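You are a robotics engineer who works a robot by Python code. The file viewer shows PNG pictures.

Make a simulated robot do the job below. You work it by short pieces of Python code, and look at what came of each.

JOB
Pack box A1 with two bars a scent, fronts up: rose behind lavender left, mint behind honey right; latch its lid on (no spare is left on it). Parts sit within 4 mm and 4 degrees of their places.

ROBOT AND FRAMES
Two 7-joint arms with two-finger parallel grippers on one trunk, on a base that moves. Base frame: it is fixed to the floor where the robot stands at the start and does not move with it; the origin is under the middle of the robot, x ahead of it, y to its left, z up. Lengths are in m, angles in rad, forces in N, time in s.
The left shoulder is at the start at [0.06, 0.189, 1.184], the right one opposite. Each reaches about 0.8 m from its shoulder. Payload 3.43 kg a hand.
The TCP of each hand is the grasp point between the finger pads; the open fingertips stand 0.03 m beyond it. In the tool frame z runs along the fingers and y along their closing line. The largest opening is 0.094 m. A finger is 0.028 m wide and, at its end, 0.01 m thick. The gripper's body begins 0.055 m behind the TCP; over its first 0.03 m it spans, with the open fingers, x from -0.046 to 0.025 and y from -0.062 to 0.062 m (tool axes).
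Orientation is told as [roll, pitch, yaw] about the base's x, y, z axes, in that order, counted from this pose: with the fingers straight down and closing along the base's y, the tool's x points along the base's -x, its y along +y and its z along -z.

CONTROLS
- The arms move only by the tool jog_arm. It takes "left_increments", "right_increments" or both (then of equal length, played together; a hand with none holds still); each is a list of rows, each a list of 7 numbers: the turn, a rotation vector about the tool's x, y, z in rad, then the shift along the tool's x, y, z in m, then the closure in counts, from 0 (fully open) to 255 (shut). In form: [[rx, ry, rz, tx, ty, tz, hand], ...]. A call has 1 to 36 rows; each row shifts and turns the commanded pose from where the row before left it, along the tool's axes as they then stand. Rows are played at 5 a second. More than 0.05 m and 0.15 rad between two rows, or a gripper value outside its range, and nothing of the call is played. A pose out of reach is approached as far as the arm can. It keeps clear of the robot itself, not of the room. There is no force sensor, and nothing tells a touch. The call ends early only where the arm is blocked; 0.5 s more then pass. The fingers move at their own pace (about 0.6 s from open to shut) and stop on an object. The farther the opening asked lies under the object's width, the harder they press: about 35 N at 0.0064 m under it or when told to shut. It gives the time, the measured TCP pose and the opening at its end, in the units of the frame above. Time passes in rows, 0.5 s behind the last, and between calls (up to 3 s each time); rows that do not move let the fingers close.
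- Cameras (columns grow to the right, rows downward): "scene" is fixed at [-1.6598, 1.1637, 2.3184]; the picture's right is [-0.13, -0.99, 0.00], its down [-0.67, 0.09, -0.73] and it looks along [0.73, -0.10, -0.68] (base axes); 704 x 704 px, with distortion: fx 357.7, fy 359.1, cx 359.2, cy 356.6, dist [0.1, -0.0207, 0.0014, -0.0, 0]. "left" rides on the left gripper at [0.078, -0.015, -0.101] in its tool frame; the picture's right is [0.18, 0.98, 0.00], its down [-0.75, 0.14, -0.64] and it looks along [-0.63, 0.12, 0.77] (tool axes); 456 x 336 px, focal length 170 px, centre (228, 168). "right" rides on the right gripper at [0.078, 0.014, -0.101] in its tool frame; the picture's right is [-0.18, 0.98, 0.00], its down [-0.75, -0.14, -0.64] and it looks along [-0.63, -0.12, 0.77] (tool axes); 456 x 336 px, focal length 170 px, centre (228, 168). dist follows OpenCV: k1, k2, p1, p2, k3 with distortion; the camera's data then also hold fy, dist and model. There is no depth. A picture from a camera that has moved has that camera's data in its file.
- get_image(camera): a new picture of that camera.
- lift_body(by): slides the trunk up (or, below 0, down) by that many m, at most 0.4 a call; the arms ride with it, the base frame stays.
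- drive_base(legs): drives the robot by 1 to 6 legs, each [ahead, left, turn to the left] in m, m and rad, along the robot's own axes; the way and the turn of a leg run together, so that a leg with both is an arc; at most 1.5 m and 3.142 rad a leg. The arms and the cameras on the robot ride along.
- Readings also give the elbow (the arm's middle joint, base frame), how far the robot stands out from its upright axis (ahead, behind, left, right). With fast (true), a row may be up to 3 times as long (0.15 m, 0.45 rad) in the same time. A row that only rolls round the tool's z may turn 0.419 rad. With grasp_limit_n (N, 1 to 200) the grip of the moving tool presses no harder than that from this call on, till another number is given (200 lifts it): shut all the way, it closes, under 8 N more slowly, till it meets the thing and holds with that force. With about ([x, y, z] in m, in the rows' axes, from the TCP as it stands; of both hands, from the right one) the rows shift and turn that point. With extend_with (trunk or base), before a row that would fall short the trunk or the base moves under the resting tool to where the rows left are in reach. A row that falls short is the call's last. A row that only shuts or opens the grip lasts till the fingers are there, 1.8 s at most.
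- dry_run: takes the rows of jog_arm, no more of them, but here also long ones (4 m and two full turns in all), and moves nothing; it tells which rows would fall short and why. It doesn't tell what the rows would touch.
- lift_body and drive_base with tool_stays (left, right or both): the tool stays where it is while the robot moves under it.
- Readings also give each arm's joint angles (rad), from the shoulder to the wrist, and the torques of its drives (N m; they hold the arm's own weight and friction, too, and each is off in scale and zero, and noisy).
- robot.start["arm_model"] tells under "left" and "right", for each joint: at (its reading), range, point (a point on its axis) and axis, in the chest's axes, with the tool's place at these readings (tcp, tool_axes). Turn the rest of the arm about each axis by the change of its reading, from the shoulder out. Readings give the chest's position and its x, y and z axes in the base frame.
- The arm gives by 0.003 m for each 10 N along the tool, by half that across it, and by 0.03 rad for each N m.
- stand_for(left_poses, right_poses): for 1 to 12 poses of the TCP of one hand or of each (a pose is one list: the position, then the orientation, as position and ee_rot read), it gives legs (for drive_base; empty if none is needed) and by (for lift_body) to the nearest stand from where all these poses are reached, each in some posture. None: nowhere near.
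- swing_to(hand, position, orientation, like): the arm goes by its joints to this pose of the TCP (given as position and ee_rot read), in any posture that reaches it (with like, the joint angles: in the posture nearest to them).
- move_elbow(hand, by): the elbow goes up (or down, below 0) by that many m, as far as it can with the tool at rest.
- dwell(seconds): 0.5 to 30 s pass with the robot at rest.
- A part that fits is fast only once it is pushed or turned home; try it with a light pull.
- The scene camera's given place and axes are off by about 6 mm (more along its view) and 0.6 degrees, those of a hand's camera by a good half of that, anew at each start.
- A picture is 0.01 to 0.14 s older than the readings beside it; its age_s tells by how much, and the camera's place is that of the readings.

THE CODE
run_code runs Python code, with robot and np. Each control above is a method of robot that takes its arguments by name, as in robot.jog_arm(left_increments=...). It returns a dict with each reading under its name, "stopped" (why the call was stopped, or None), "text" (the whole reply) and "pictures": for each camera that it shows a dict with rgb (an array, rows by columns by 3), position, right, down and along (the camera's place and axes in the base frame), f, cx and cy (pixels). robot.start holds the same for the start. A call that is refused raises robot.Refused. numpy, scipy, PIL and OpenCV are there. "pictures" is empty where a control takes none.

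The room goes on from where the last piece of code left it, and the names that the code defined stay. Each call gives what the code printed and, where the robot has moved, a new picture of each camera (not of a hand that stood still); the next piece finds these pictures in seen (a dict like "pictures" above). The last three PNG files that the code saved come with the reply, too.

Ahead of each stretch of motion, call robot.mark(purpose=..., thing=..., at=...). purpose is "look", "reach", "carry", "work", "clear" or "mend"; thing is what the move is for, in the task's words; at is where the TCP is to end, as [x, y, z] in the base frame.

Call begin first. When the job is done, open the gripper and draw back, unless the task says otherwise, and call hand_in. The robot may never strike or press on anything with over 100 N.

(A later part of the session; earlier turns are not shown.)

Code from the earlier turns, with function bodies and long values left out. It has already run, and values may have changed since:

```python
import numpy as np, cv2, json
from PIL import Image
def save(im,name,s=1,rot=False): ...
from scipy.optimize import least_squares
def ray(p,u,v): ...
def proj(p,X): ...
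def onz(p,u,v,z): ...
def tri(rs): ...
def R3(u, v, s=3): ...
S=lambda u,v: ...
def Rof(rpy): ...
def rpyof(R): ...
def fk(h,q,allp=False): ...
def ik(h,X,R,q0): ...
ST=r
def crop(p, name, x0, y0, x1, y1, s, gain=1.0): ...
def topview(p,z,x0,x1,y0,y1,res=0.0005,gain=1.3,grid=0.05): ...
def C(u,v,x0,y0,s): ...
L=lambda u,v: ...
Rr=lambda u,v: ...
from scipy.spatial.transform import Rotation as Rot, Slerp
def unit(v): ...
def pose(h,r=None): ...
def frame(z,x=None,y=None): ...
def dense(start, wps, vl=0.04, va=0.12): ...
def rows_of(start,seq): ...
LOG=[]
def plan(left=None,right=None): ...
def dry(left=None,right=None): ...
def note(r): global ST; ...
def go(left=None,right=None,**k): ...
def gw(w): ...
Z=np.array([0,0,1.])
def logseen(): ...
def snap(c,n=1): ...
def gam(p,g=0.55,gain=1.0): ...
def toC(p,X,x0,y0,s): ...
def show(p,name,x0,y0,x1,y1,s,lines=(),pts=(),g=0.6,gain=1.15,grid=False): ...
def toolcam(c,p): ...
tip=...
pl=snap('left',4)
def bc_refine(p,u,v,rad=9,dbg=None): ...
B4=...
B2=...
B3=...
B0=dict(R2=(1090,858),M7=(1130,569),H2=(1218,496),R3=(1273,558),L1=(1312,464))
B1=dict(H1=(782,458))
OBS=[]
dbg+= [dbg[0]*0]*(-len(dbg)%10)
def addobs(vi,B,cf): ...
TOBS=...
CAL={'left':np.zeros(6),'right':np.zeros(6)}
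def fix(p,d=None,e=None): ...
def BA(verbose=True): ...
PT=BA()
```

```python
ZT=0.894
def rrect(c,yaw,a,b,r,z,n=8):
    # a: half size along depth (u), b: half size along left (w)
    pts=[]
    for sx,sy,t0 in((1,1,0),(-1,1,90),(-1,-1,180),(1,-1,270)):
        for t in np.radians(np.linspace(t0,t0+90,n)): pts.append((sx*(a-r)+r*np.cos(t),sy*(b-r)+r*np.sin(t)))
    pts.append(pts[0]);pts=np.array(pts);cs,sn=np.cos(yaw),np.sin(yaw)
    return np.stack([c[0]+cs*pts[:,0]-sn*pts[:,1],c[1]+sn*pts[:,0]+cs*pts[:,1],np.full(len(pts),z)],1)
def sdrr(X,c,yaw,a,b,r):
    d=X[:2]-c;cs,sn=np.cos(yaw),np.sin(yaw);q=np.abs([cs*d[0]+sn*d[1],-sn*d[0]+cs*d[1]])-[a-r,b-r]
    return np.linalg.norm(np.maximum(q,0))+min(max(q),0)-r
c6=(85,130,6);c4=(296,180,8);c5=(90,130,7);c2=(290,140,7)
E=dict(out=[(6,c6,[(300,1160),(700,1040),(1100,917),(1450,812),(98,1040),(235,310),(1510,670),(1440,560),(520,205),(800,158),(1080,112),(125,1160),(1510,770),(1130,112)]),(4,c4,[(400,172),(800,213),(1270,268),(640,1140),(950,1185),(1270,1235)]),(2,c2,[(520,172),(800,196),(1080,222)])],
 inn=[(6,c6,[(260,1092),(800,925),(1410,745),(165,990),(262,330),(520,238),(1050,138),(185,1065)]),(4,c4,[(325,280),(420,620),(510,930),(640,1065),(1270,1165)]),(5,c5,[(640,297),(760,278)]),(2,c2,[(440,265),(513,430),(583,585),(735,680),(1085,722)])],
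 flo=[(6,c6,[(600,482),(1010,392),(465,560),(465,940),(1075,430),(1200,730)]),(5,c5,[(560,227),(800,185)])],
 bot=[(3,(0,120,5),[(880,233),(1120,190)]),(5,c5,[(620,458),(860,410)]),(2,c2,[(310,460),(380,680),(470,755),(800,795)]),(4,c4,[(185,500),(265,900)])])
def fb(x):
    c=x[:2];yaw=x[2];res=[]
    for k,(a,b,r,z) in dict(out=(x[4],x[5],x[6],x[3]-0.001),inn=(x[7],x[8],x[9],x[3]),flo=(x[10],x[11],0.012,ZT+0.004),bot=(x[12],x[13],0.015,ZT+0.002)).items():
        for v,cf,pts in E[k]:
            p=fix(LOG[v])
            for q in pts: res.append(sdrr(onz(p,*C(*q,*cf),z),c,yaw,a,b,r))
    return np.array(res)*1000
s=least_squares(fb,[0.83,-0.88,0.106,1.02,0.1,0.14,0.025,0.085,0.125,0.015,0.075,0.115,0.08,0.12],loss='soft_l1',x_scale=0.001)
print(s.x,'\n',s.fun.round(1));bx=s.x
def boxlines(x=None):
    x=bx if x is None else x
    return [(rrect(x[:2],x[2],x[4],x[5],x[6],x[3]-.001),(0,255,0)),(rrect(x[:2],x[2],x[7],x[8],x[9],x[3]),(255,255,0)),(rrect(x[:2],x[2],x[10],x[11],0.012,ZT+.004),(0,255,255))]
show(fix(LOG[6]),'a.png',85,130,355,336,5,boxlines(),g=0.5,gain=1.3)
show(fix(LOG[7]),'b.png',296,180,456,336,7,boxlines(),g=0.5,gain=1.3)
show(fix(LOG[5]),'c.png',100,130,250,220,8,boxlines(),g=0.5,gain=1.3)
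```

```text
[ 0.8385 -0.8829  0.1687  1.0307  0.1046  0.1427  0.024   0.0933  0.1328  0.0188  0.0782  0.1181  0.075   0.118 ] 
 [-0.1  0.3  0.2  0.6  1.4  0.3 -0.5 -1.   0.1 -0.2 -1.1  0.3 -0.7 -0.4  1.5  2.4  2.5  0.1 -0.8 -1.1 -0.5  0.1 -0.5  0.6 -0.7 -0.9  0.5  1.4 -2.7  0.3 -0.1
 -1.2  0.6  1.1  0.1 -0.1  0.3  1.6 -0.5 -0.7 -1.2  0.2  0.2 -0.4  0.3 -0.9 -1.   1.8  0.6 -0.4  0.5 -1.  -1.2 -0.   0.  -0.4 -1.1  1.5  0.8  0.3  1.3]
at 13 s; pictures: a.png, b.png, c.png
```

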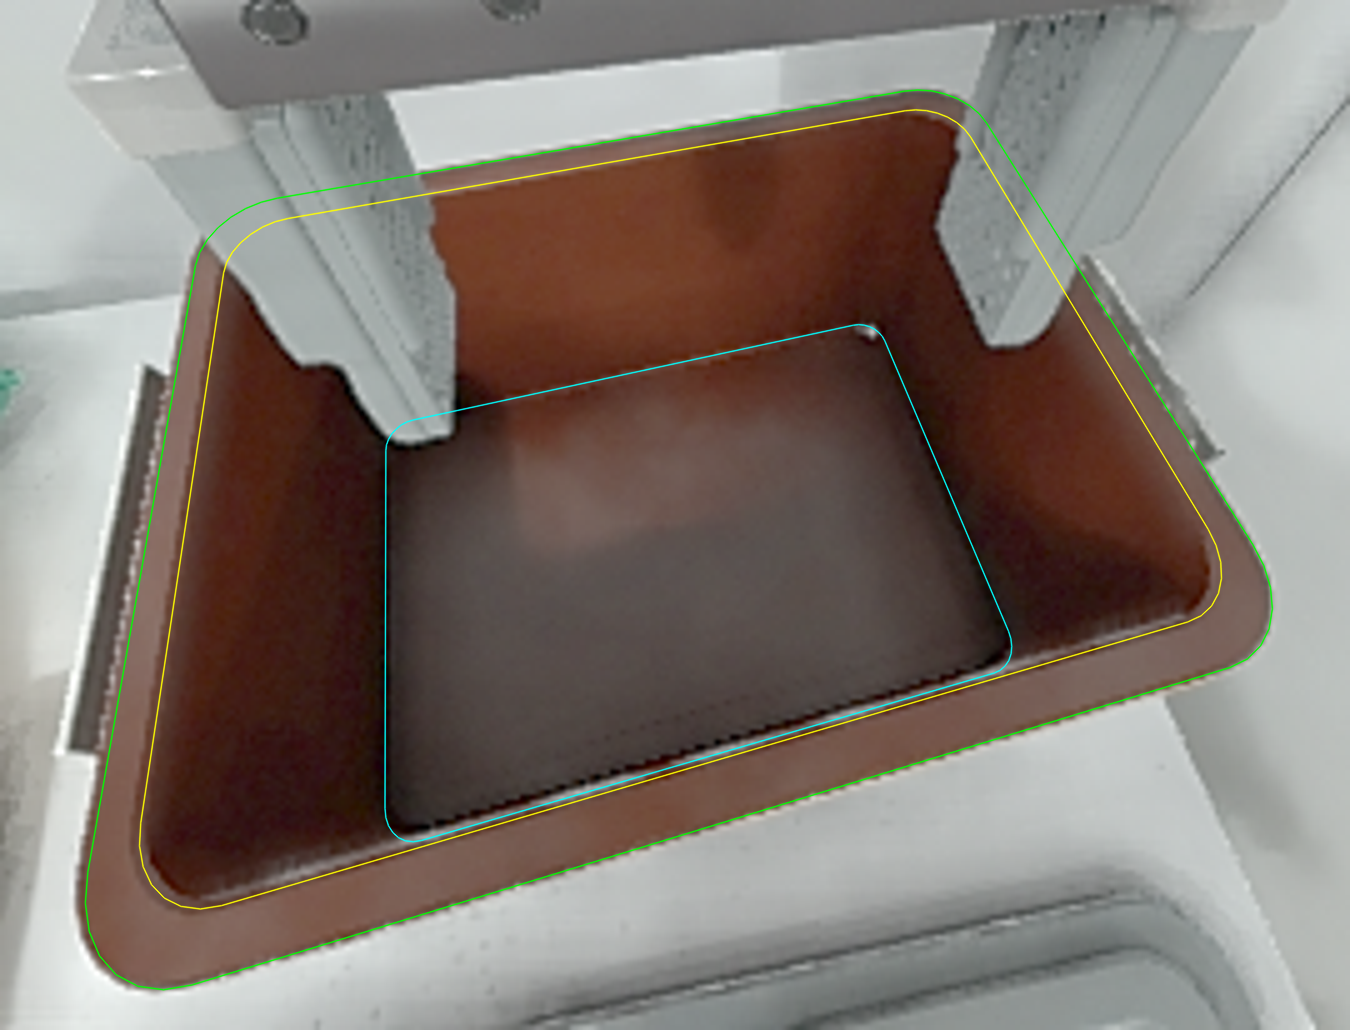

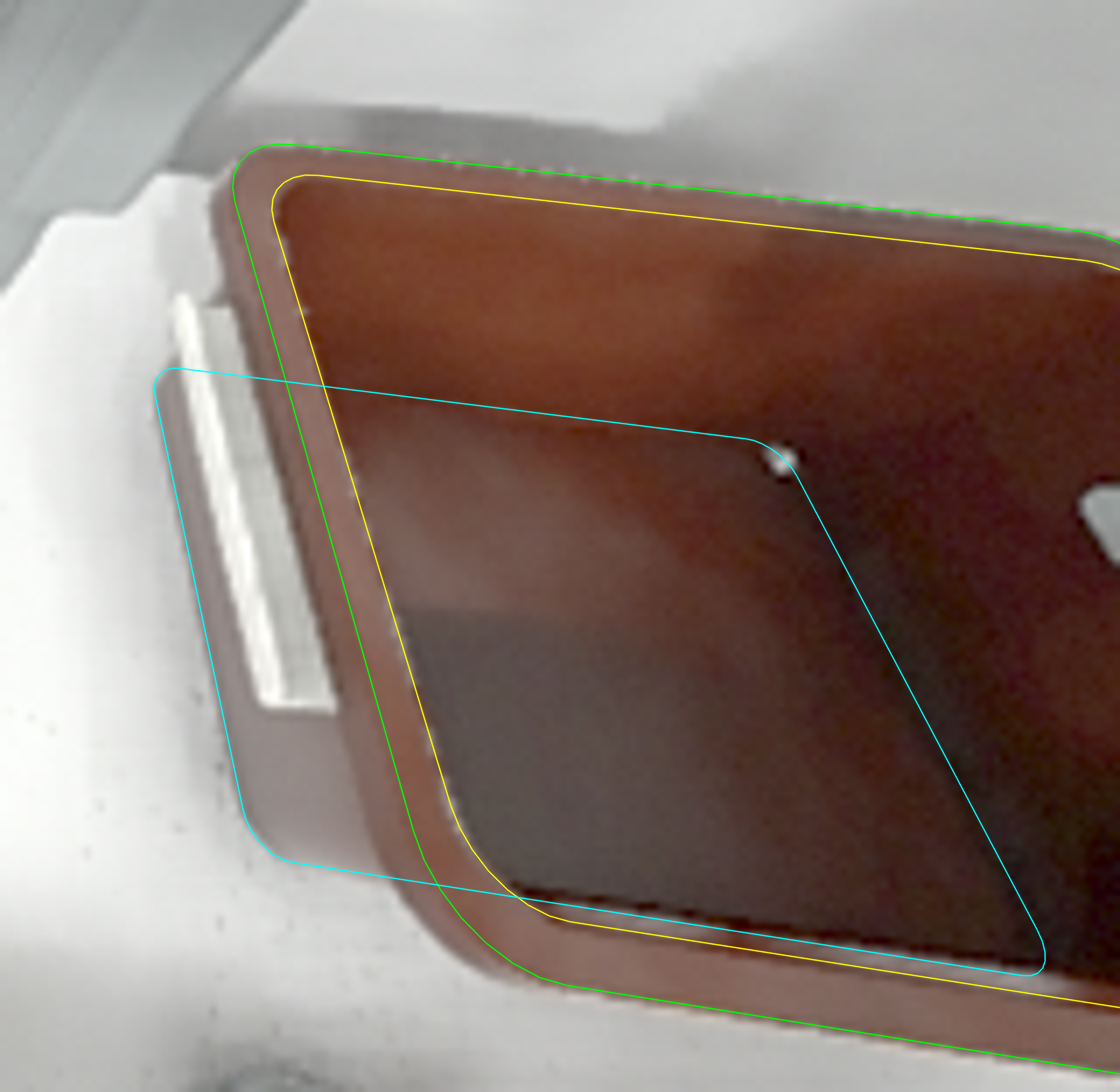

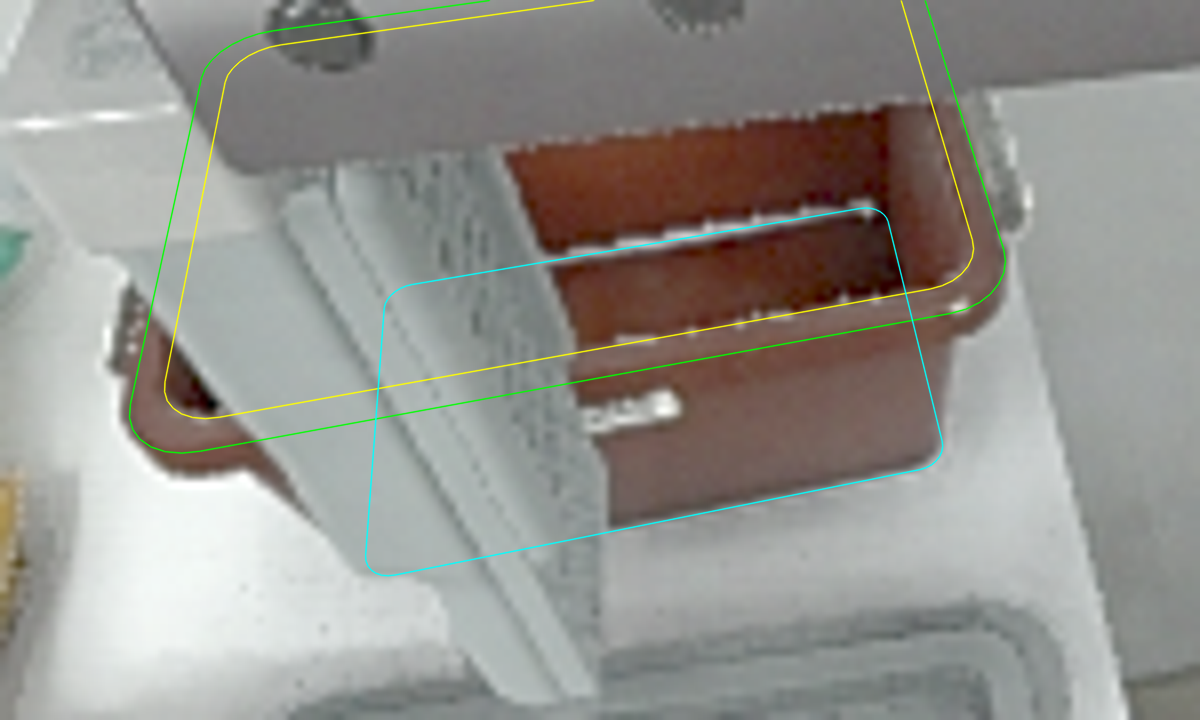

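```python
def dims(v,cf,qs,z):
    X=np.array([onz(fix(LOG[v]),*C(*q,*cf),z) for q in qs]);print(X.mean(0),np.linalg.norm(X-np.roll(X,1,0),axis=1));return X
dims(0,(0,0,3),[(968,835),(1168,818),(1260,975),(1035,1005)],0.9025)
dims(2,(20,140,5),[(510,620),(633,530),(740,728),(597,847)],0.9025)
dims(3,(0,120,5),[(150,782),(390,772),(305,955),(33,965)],0.9025)
tc=fix(toolcam('right',dict(cam='right',f=169.6,cx=228.,cy=168.)))
def onx(p,u,v,x):
    o,d=ray(p,u,v);return o+d*(x-o[0])/d[0]
for q in[(487,585),(420,595),(400,580),(345,505),(325,495),(300,497),(200,360),(120,245),(105,245),(22,155)]:
    print(q,onx(tc,*C(*q,95,120,6),0.0136))
Image.fromarray(topview(fix(LOG[2]),0.907,0.43,0.66,-0.48,-0.12,0.00025,1.2,0.02)).save('a.png')
Image.fromarray(topview(fix(LOG[0]),0.907,0.31,0.66,-0.48,-0.1,0.00028,1.3,0.02)).save('b.png')
Image.fromarray(topview(fix(LOG[5]),0.91,0.44,0.74,-1.1,-0.73,0.00028,1.8,0.02)).save('c.png')
```

```text
[ 0.3927 -0.1918  0.9025] [0.0681 0.1175 0.0658 0.1148]
[ 0.5304 -0.2996  0.9025] [0.1128 0.064  0.1152 0.0671]
[ 0.3863 -0.5568  0.9025] [0.0665 0.1126 0.0674 0.1144]
(487, 585) [0.0136 0.047  0.0325]
(420, 595) [0.0136 0.056  0.0322]
(400, 580) [0.0136 0.0571 0.0269]
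(345, 505) [0.0136 0.0575 0.0057]
(325, 495) [0.0136 0.0588 0.0029]
(300, 497) [0.0136 0.0614 0.0025]
(200, 360) [ 0.0136  0.0611 -0.0243]
(120, 245) [ 0.0136  0.0607 -0.0405]
(105, 245) [ 0.0136  0.0617 -0.0407]
(22, 155) [ 0.0136  0.0627 -0.0509]
at 13 s; pictures: a.png, b.png, c.png
```

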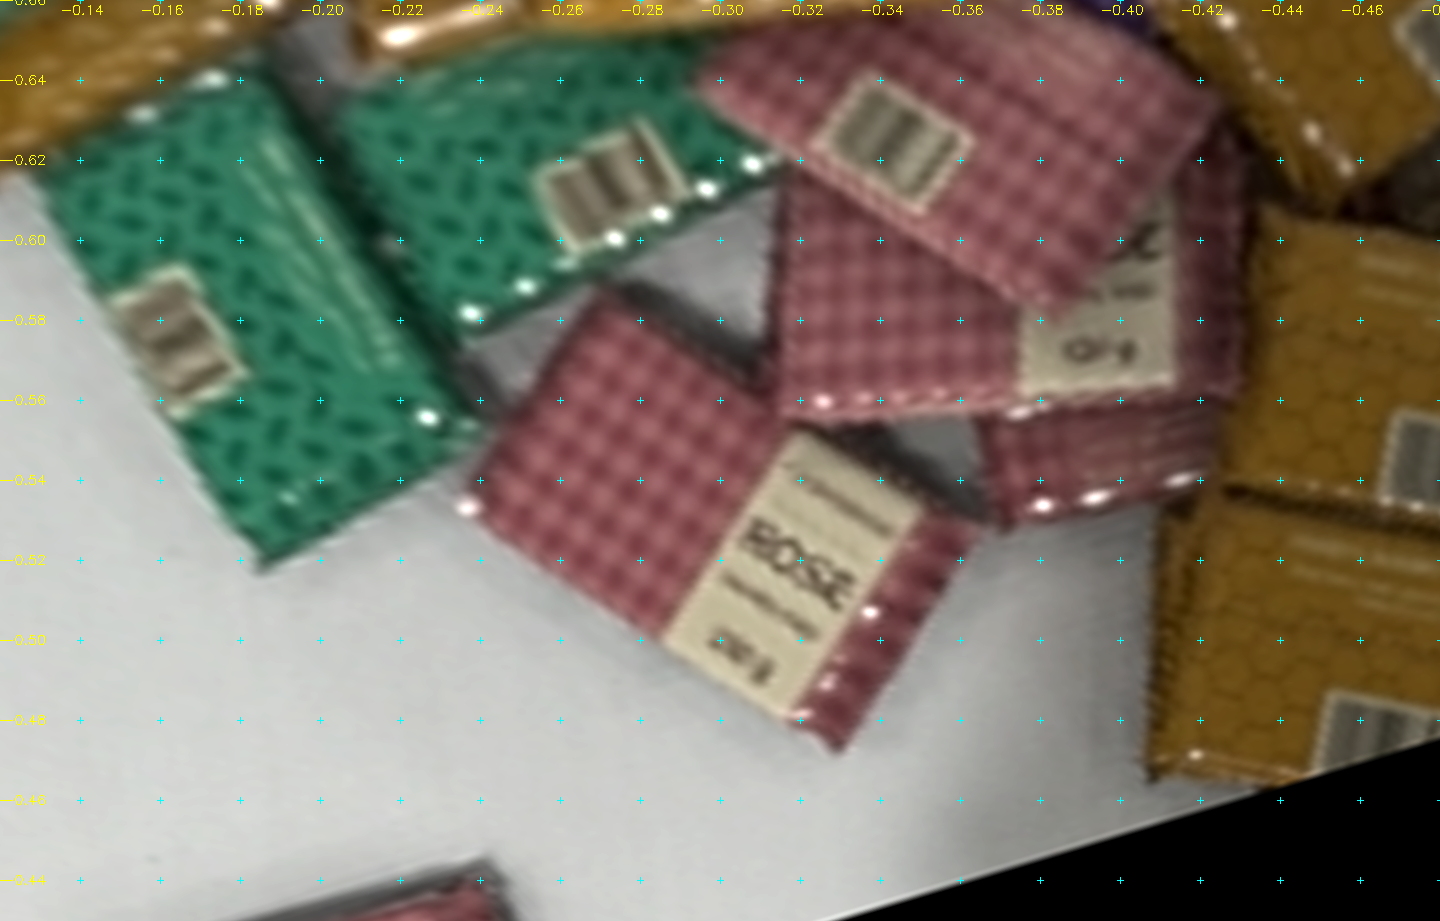

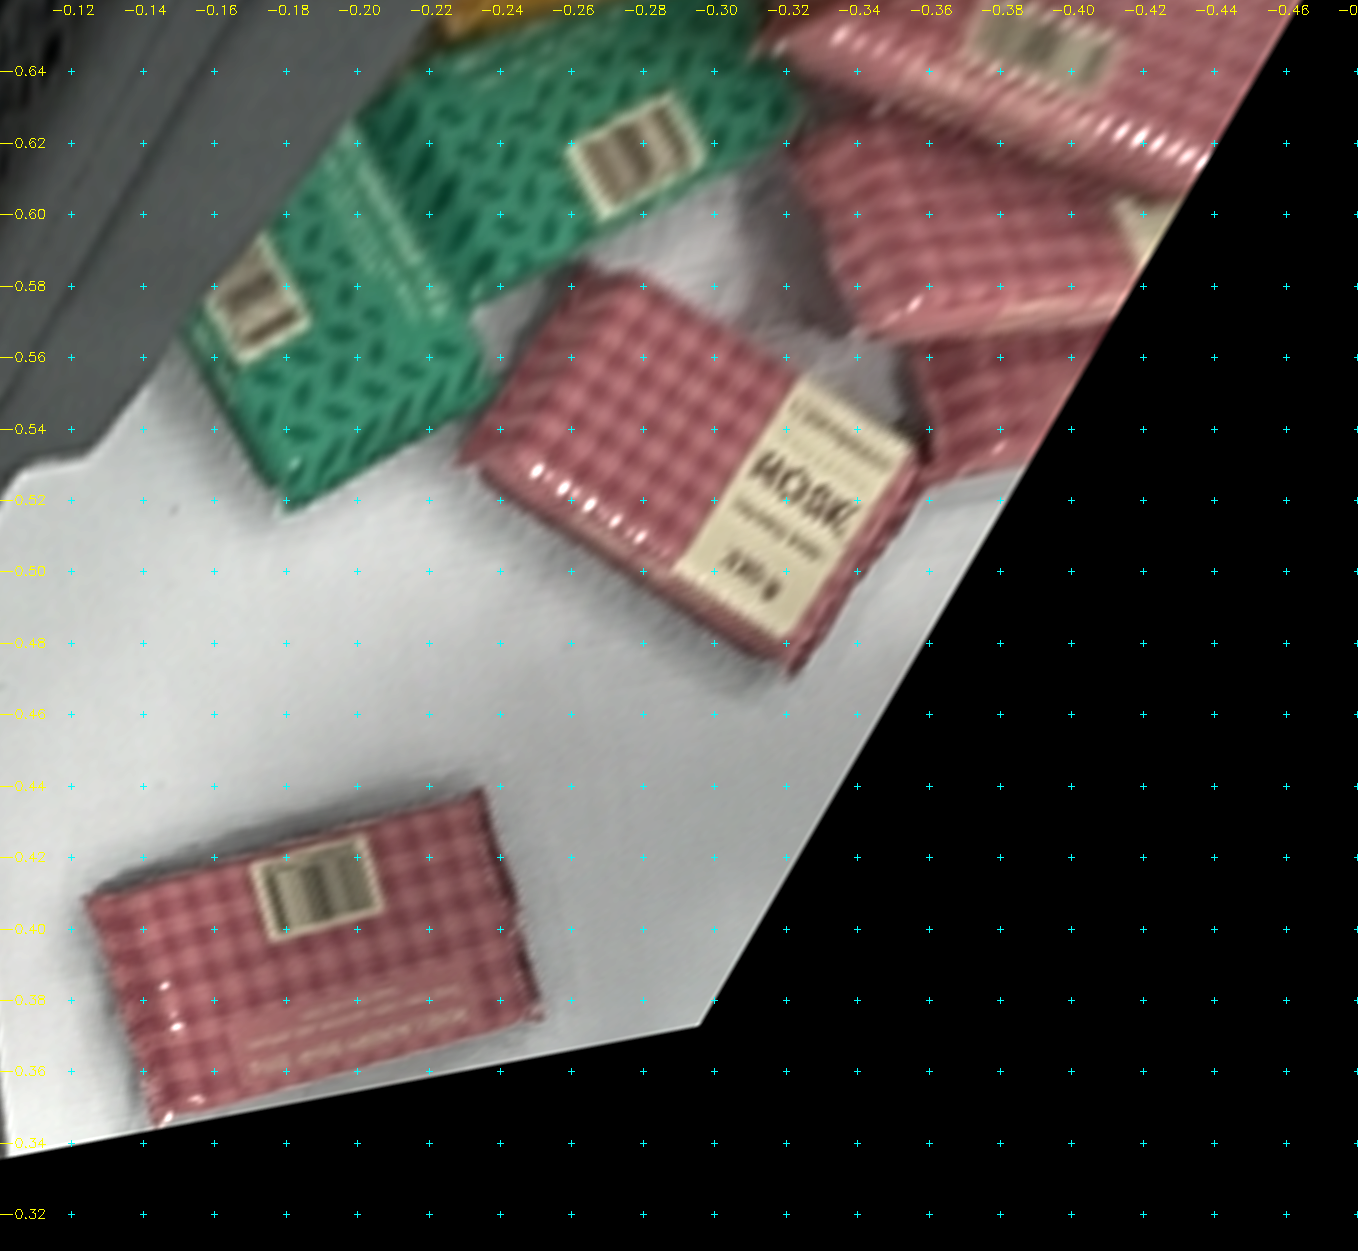

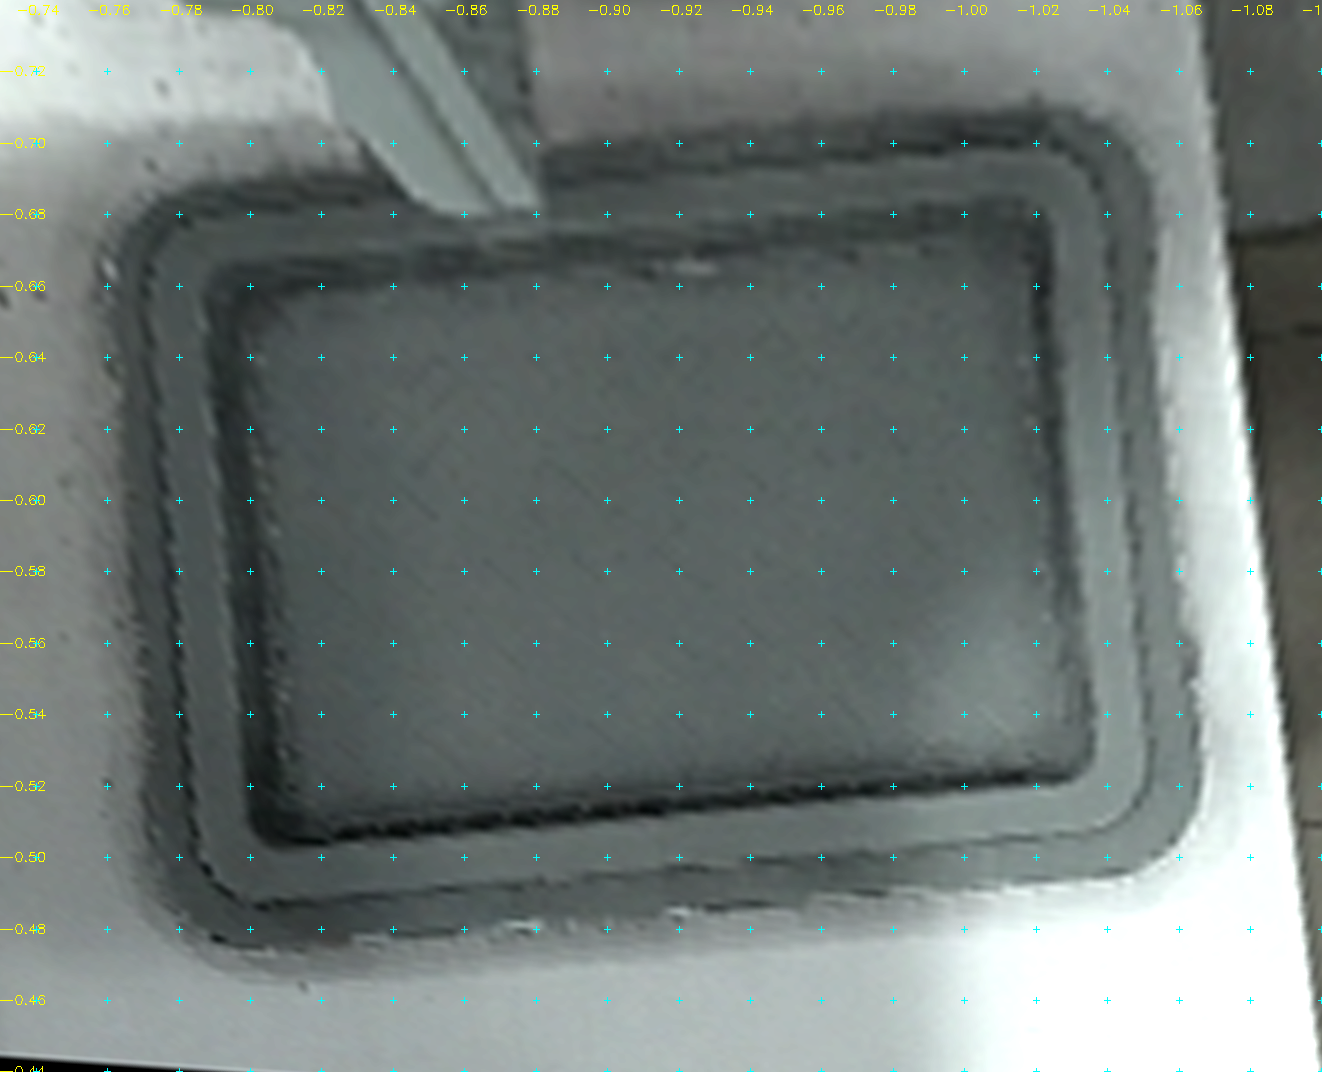

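```python
BC=np.array([bx[0],bx[1],ZT+0.004]);BY=bx[2]
BU=np.array([np.cos(BY),np.sin(BY),0]);BW=np.array([-np.sin(BY),np.cos(BY),0])
def chest():
    return np.array(ST['chest position']),np.array(ST['chest axes']).T
def ikw(h,X,R,q0=None):
    c,A=chest();q0=np.array(ST[h+'_joint angles']) if q0 is None else np.array(q0)
    return ik(h,A.T@(X-c),A.T@R,q0)
def fkw(h,q):
    c,A=chest();X,R,p=fk(h,q,True);return A@X+c,A@R,[A@a+c for a in p]
print(fkw('right',ST['right_joint angles'])[0],pose('right')[0],fkw('left',ST['left_joint angles'])[0],pose('left')[0])
e=unit([-0.522,-0.853,0]);a=np.radians(10)
Rp=frame(-Z*np.cos(a)-e*np.sin(a),x=e)
G=np.array([0.5304,-0.2996,ZT+0.004])-0.034*e
Xp=G-0.03*Rp[:,2]
for X in(Xp,Xp+0.07*Z):
    q,er=ikw('right',X,Rp,[-1.2,0.9,0.2,1.3,0,0.8,0.3]);print(q,er,np.array(fkw('right',q)[2]))
Rl=Rof([0,0,-1.0])
wl=[dict(X=[0.70,-0.35,1.25],R=Rof([0,0,-0.3])),dict(X=[0.62,-0.05,1.2],R=Rl)]
wr=[dict(X=[0.70,-0.65,1.12]),dict(X=Xp+0.07*Z,R=Rp),dict(X=Xp)]
r=dry(left=wl,right=wr)
```

```text
[ 0.7996 -0.8939  1.1622] [ 0.8    -0.8943  1.1617] [ 0.7292 -0.5361  1.2801] [ 0.7313 -0.5365  1.2799]
[-1.2243  1.387   0.1655  0.9243 -0.1123  0.5009  0.4047] 4.919600717130513e-06 [[ 0.4065 -0.8007  1.2238]
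 [ 0.4066 -0.8006  1.3238]
 [ 0.4436 -0.6489  1.3527]
 [ 0.4811 -0.4941  1.3209]
 [ 0.5002 -0.4157  1.2742]
 [ 0.5269 -0.3054  1.1294]
 [ 0.5332 -0.295   1.0605]]
[-1.2244  1.1696  0.1977  1.0732 -0.1054  0.5368  0.3969] 2.8956921143782125e-06 [[ 0.4065 -0.8007  1.2238]
 [ 0.4066 -0.8006  1.3238]
 [ 0.4412 -0.6586  1.3857]
 [ 0.4795 -0.5007  1.3838]
 [ 0.499  -0.4207  1.34  ]
 [ 0.5269 -0.3054  1.1994]
 [ 0.5332 -0.295   1.1305]]
rows [21, 21]
every row is in reach
at 13 s; pictures: scene
```

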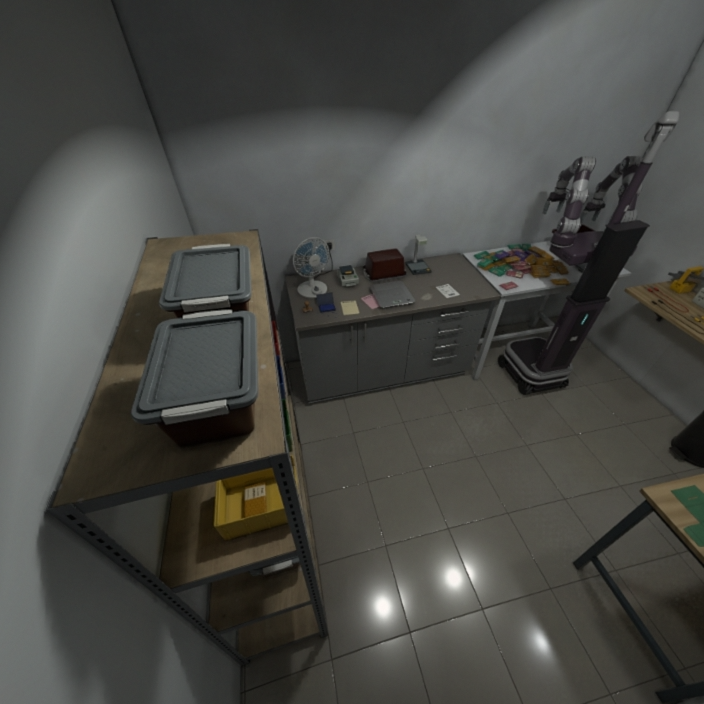

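```python
show(fix(LOG[7]),'a.png',35,180,175,295,11,g=0.8,gain=1.15)
show(fix(LOG[2]),'b.png',95,170,220,275,11,g=0.8,gain=1.15)
for q in[(1052,838),(1112,829),(1134,876),(1073,886)]:print(onz(fix(LOG[0]),*R3(*q),0.911))
show(fix(LOG[0]),'c.png',310,262,430,336,11,g=0.8,gain=1.15)
```

```text
[ 0.4153 -0.1669  0.911 ]
[ 0.4259 -0.2005  0.911 ]
[ 0.4055 -0.2044  0.911 ]
[ 0.395  -0.1718  0.911 ]
at 13 s; pictures: a.png, b.png, c.png
```

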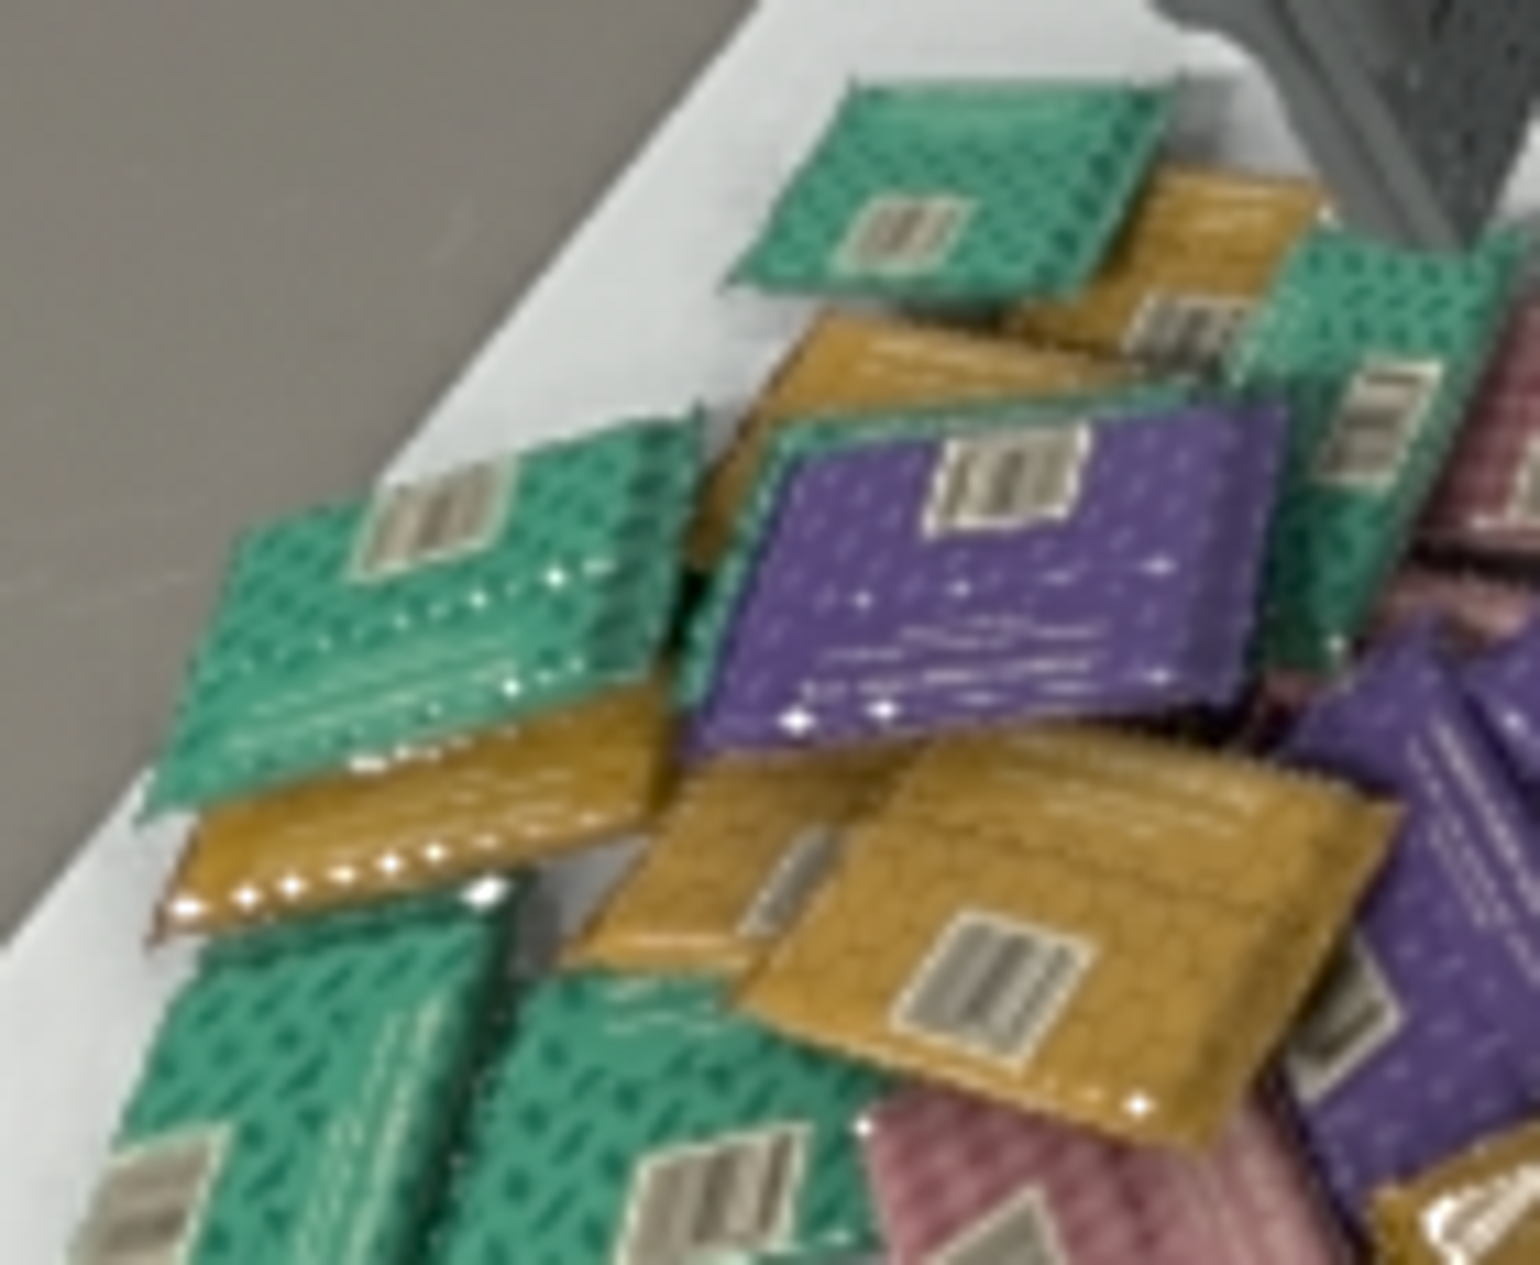

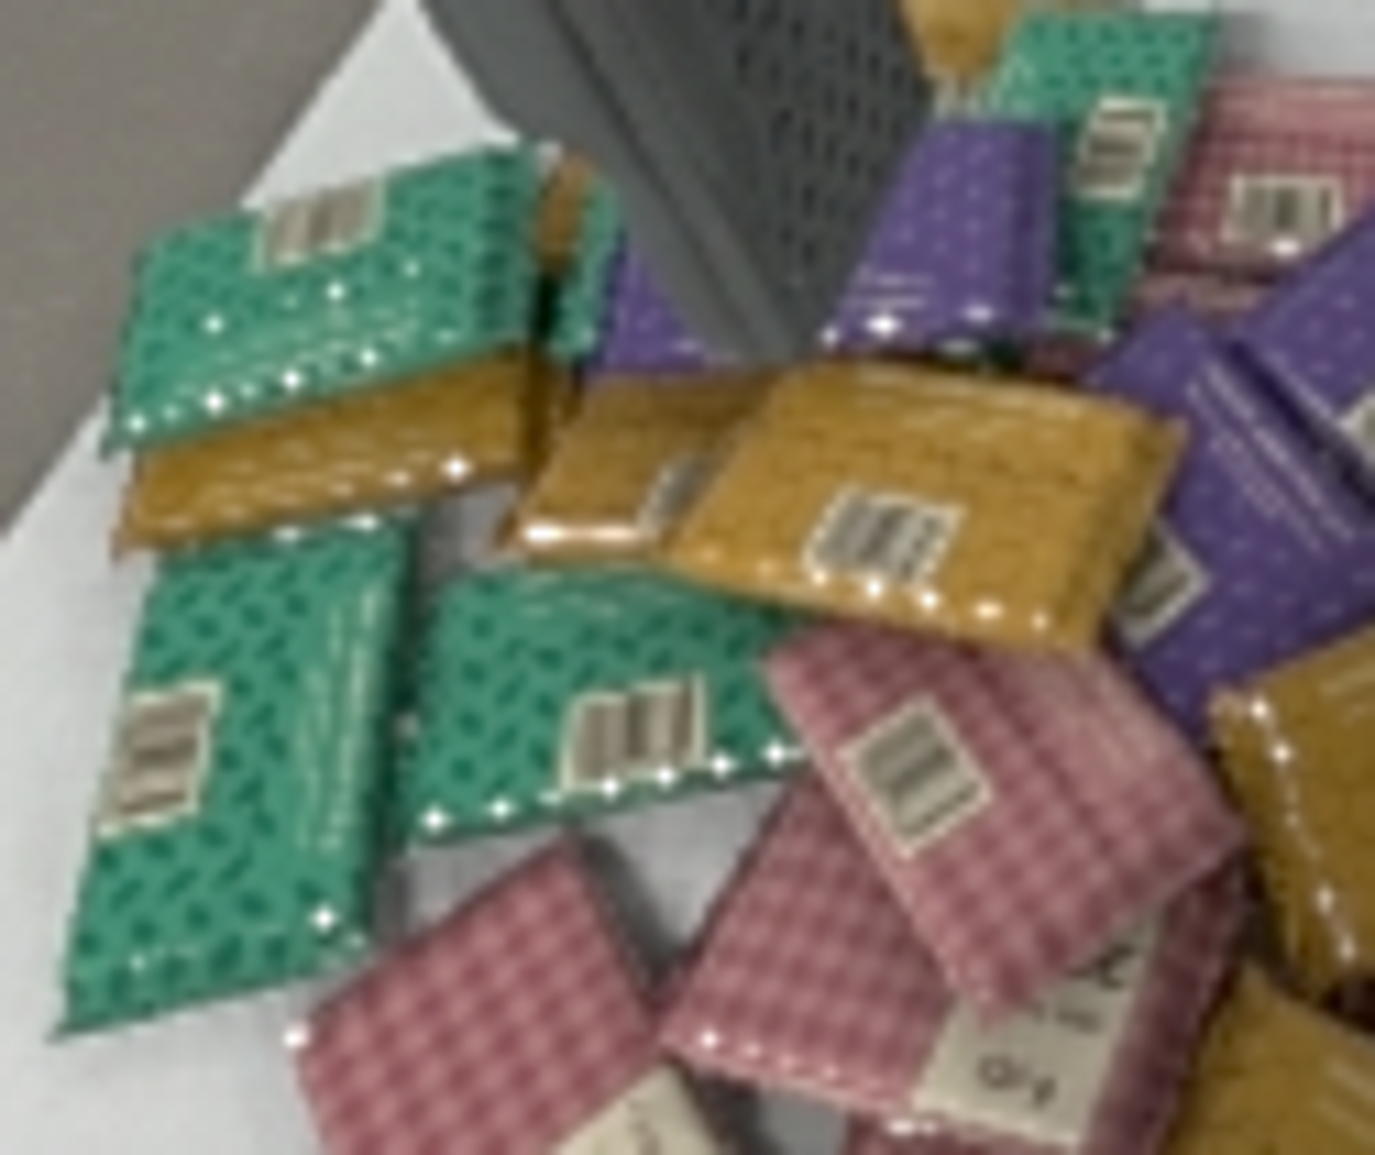

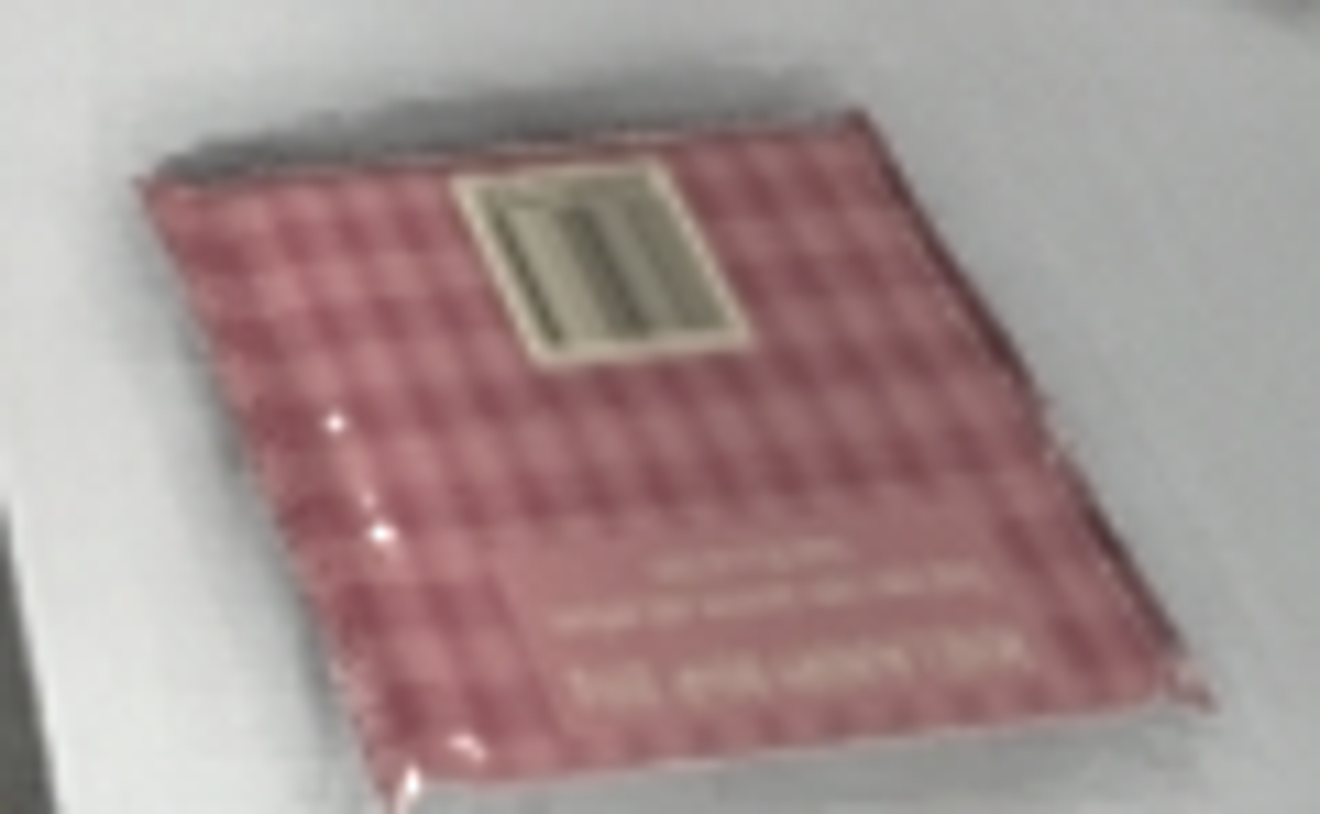

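```python
BL,BWd,BT=0.057,0.0333,0.0085
bcp=[0.0172,0.0285,0.0065]
def feat():
    l,y1,y0=bcp
    return dict(A=(-BL,BWd,0),B=(BL,BWd,0),C=(BL,-BWd,0),D=(-BL,-BWd,0),a=(-l,y1,BT-0.0003),b=(l,y1,BT-0.0003),c=(l,y0,BT),d=(-l,y0,BT),m=(0,(y0+y1)/2,BT))
def fitbar(obs,X0,R0_=None,zprior=None,verbose=True):
    F=feat();best=None
    data=[(v if isinstance(v,dict) else fix(LOG[v]),np.array([F[k] for k in d]),np.array([C(*q,*cf) for q in d.values()]),np.array([1.0 if k.isupper() else 0.5 for k in d])) for v,cf,d in obs]
    for R00 in ([R0_] if R0_ is not None else [Rot.from_euler('z',a).as_matrix() for a in(0,1.57,3.14,-1.57)]):
        def f(x):
            R=Rot.from_rotvec(x[3:]).as_matrix()@R00
            res=[((proj(p,Pm@R.T+x[:3])-uv)/w[:,None]).ravel() for p,Pm,uv,w in data]
            if zprior: res.append([(x[2]-zprior[0])/zprior[1]])
            return np.concatenate(res)
        s=least_squares(f,np.r_[X0,0,0,0],loss='soft_l1',x_scale=[.001]*3+[.02]*3)
        if best is None or s.cost<best[0].cost:best=(s,Rot.from_rotvec(s.x[3:]).as_matrix()@R00)
    s,R=best;sd=np.sqrt(np.diag(np.linalg.inv(s.jac.T@s.jac)))
    if verbose:print('c',s.x[:3],'x',R[:,0].round(3),'y',R[:,1].round(3),'n',R[:,2].round(3),'sd',(sd[:3]*1000).round(1),np.degrees(sd[3:]).round(1),'res',np.abs(s.fun).max().round(1),np.sqrt(np.mean(s.fun**2)).round(2))
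    return s.x[:3],R
def barlines(b,col=(255,255,0),front=False):
    X,R=b;F=feat();T=lambda a:np.array(a)@R.T+X;z=-BT if front else BT
    ls=[(T([F[k] for k in 'ABCDA']),col),(T([(-.047,.028,z),(.047,.028,z),(.047,-.028,z),(-.047,-.028,z),(-.047,.028,z)]),(0,255,255))]
    if not front: ls.append((T([F[k] for k in 'abcda']),(255,0,0)))
    return ls
c0=(310,262,11)
p0=fix(LOG[0])
cs=np.array([onz(p0,*C(*q,*c0),0.9025) for q in[(137,178),(862,110),(1213,706),(388,812)]]);print(np.linalg.norm(cs-np.roll(cs,1,0),axis=1))
cc=cs.mean(0);ex=unit(cs[1]+cs[2]-cs[0]-cs[3]);ey=np.cross(Z,ex)
for q in[(452,178),(657,160),(752,346),(537,367)]:
    d=onz(p0,*C(*q,*c0),0.911)-cc;print(round(d@ex,4),round(d@ey,4))
BARS={}
c7=(35,180,11);c2b=(95,170,11)
BARS['R2']=fitbar([(0,c0,dict(A=(137,178),B=(862,110),C=(1213,706),D=(388,812),a=(452,178),b=(657,160),c=(752,346),d=(537,367))),(2,(20,140,5),dict(m=(198,905)))],[0.39,-0.19,0.9])
BARS['M1']=fitbar([(7,c7,dict(B=(700,405),C=(655,680),D=(135,825),a=(385,488),b=(520,460),c=(493,556),d=(355,585))),(2,c2b,dict(C=(535,340),D=(100,455),a=(268,208),b=(385,183),c=(372,240),d=(255,273)))],[0.69,-0.13,0.93])
BARS['L3']=fitbar([(7,c7,dict(B=(1290,398),C=(1240,700),D=(685,760),a=(945,435),b=(1090,425),c=(1073,520),d=(922,535))),(2,c2b,dict(B=(1058,120),C=(1055,330),D=(585,380)))],[0.73,-0.25,0.95])
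BARS['H2']=fitbar([(7,c7,dict(A=(1205,1152),B=(728,1003),D=(1402,800),a=(1025,1070),b=(888,1022),c=(965,908),d=(1097,942))),(2,c2b,dict(A=(1095,655),B=(660,570),D=(1190,425),c=(845,488),d=(962,508))),(0,(0,0,3),dict(m=(1218,496)))],[0.68,-0.32,0.95])
BARS['R3']=fitbar([(2,c2b,dict(A=(985,1022),B=(762,660),D=(1250,835),a=(910,857),b=(842,755),c=(927,700),d=(992,792))),(4,(20,170,5),dict(m=(524,648),D=(708,690),A=(530,822))),(0,(0,0,3),dict(m=(1273,558)))],[0.63,-0.36,0.93])
ls=sum([barlines(b) for b in BARS.values()],[])
show(fix(LOG[7]),'a.png',35,200,175,336,10,ls,g=0.8)
show(fix(LOG[2]),'b.png',95,170,220,275,11,ls,g=0.8)
```

```text
[0.0693 0.1168 0.0681 0.1143]
-0.0159 0.0301
0.016 0.0297
0.0154 0.0073
-0.0164 0.0075
c [ 0.393  -0.1907  0.9036] x [ 0.262 -0.965 -0.018] y [ 0.964  0.262 -0.048] n [ 0.051 -0.005  0.999] sd [0.4 0.7 1. ] [2.7 1.9 0.6] res 2.2 0.97
c [ 0.6894 -0.1339  0.925 ] x [ 0.492 -0.861  0.133] y [0.866 0.5   0.033] n [-0.095  0.099  0.991] sd [0.8 2.8 3.1] [2.5 1.7 1.1] res 2.0 0.78
c [ 0.73   -0.2781  0.957 ] x [ 0.386 -0.922  0.012] y [0.921 0.387 0.045] n [-0.046 -0.006  0.999] sd [1.1 3.  4.5] [3.5 2.5 1.2] res 1.3 0.53
c [ 0.6776 -0.3268  0.9412] x [-0.057  0.987 -0.147] y [-0.991 -0.038  0.128] n [0.121 0.153 0.981] sd [0.6 0.7 1.2] [3.3 2.6 0.9] res 1.3 0.63
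c [ 0.63   -0.3646  0.9255] x [ 0.5    0.829 -0.251] y [-0.812  0.549  0.195] n [0.3   0.106 0.948] sd [0.9 0.8 1.4] [2.4 3.8 1. ] res 2.3 0.94
at 13 s; pictures: a.png, b.png
```

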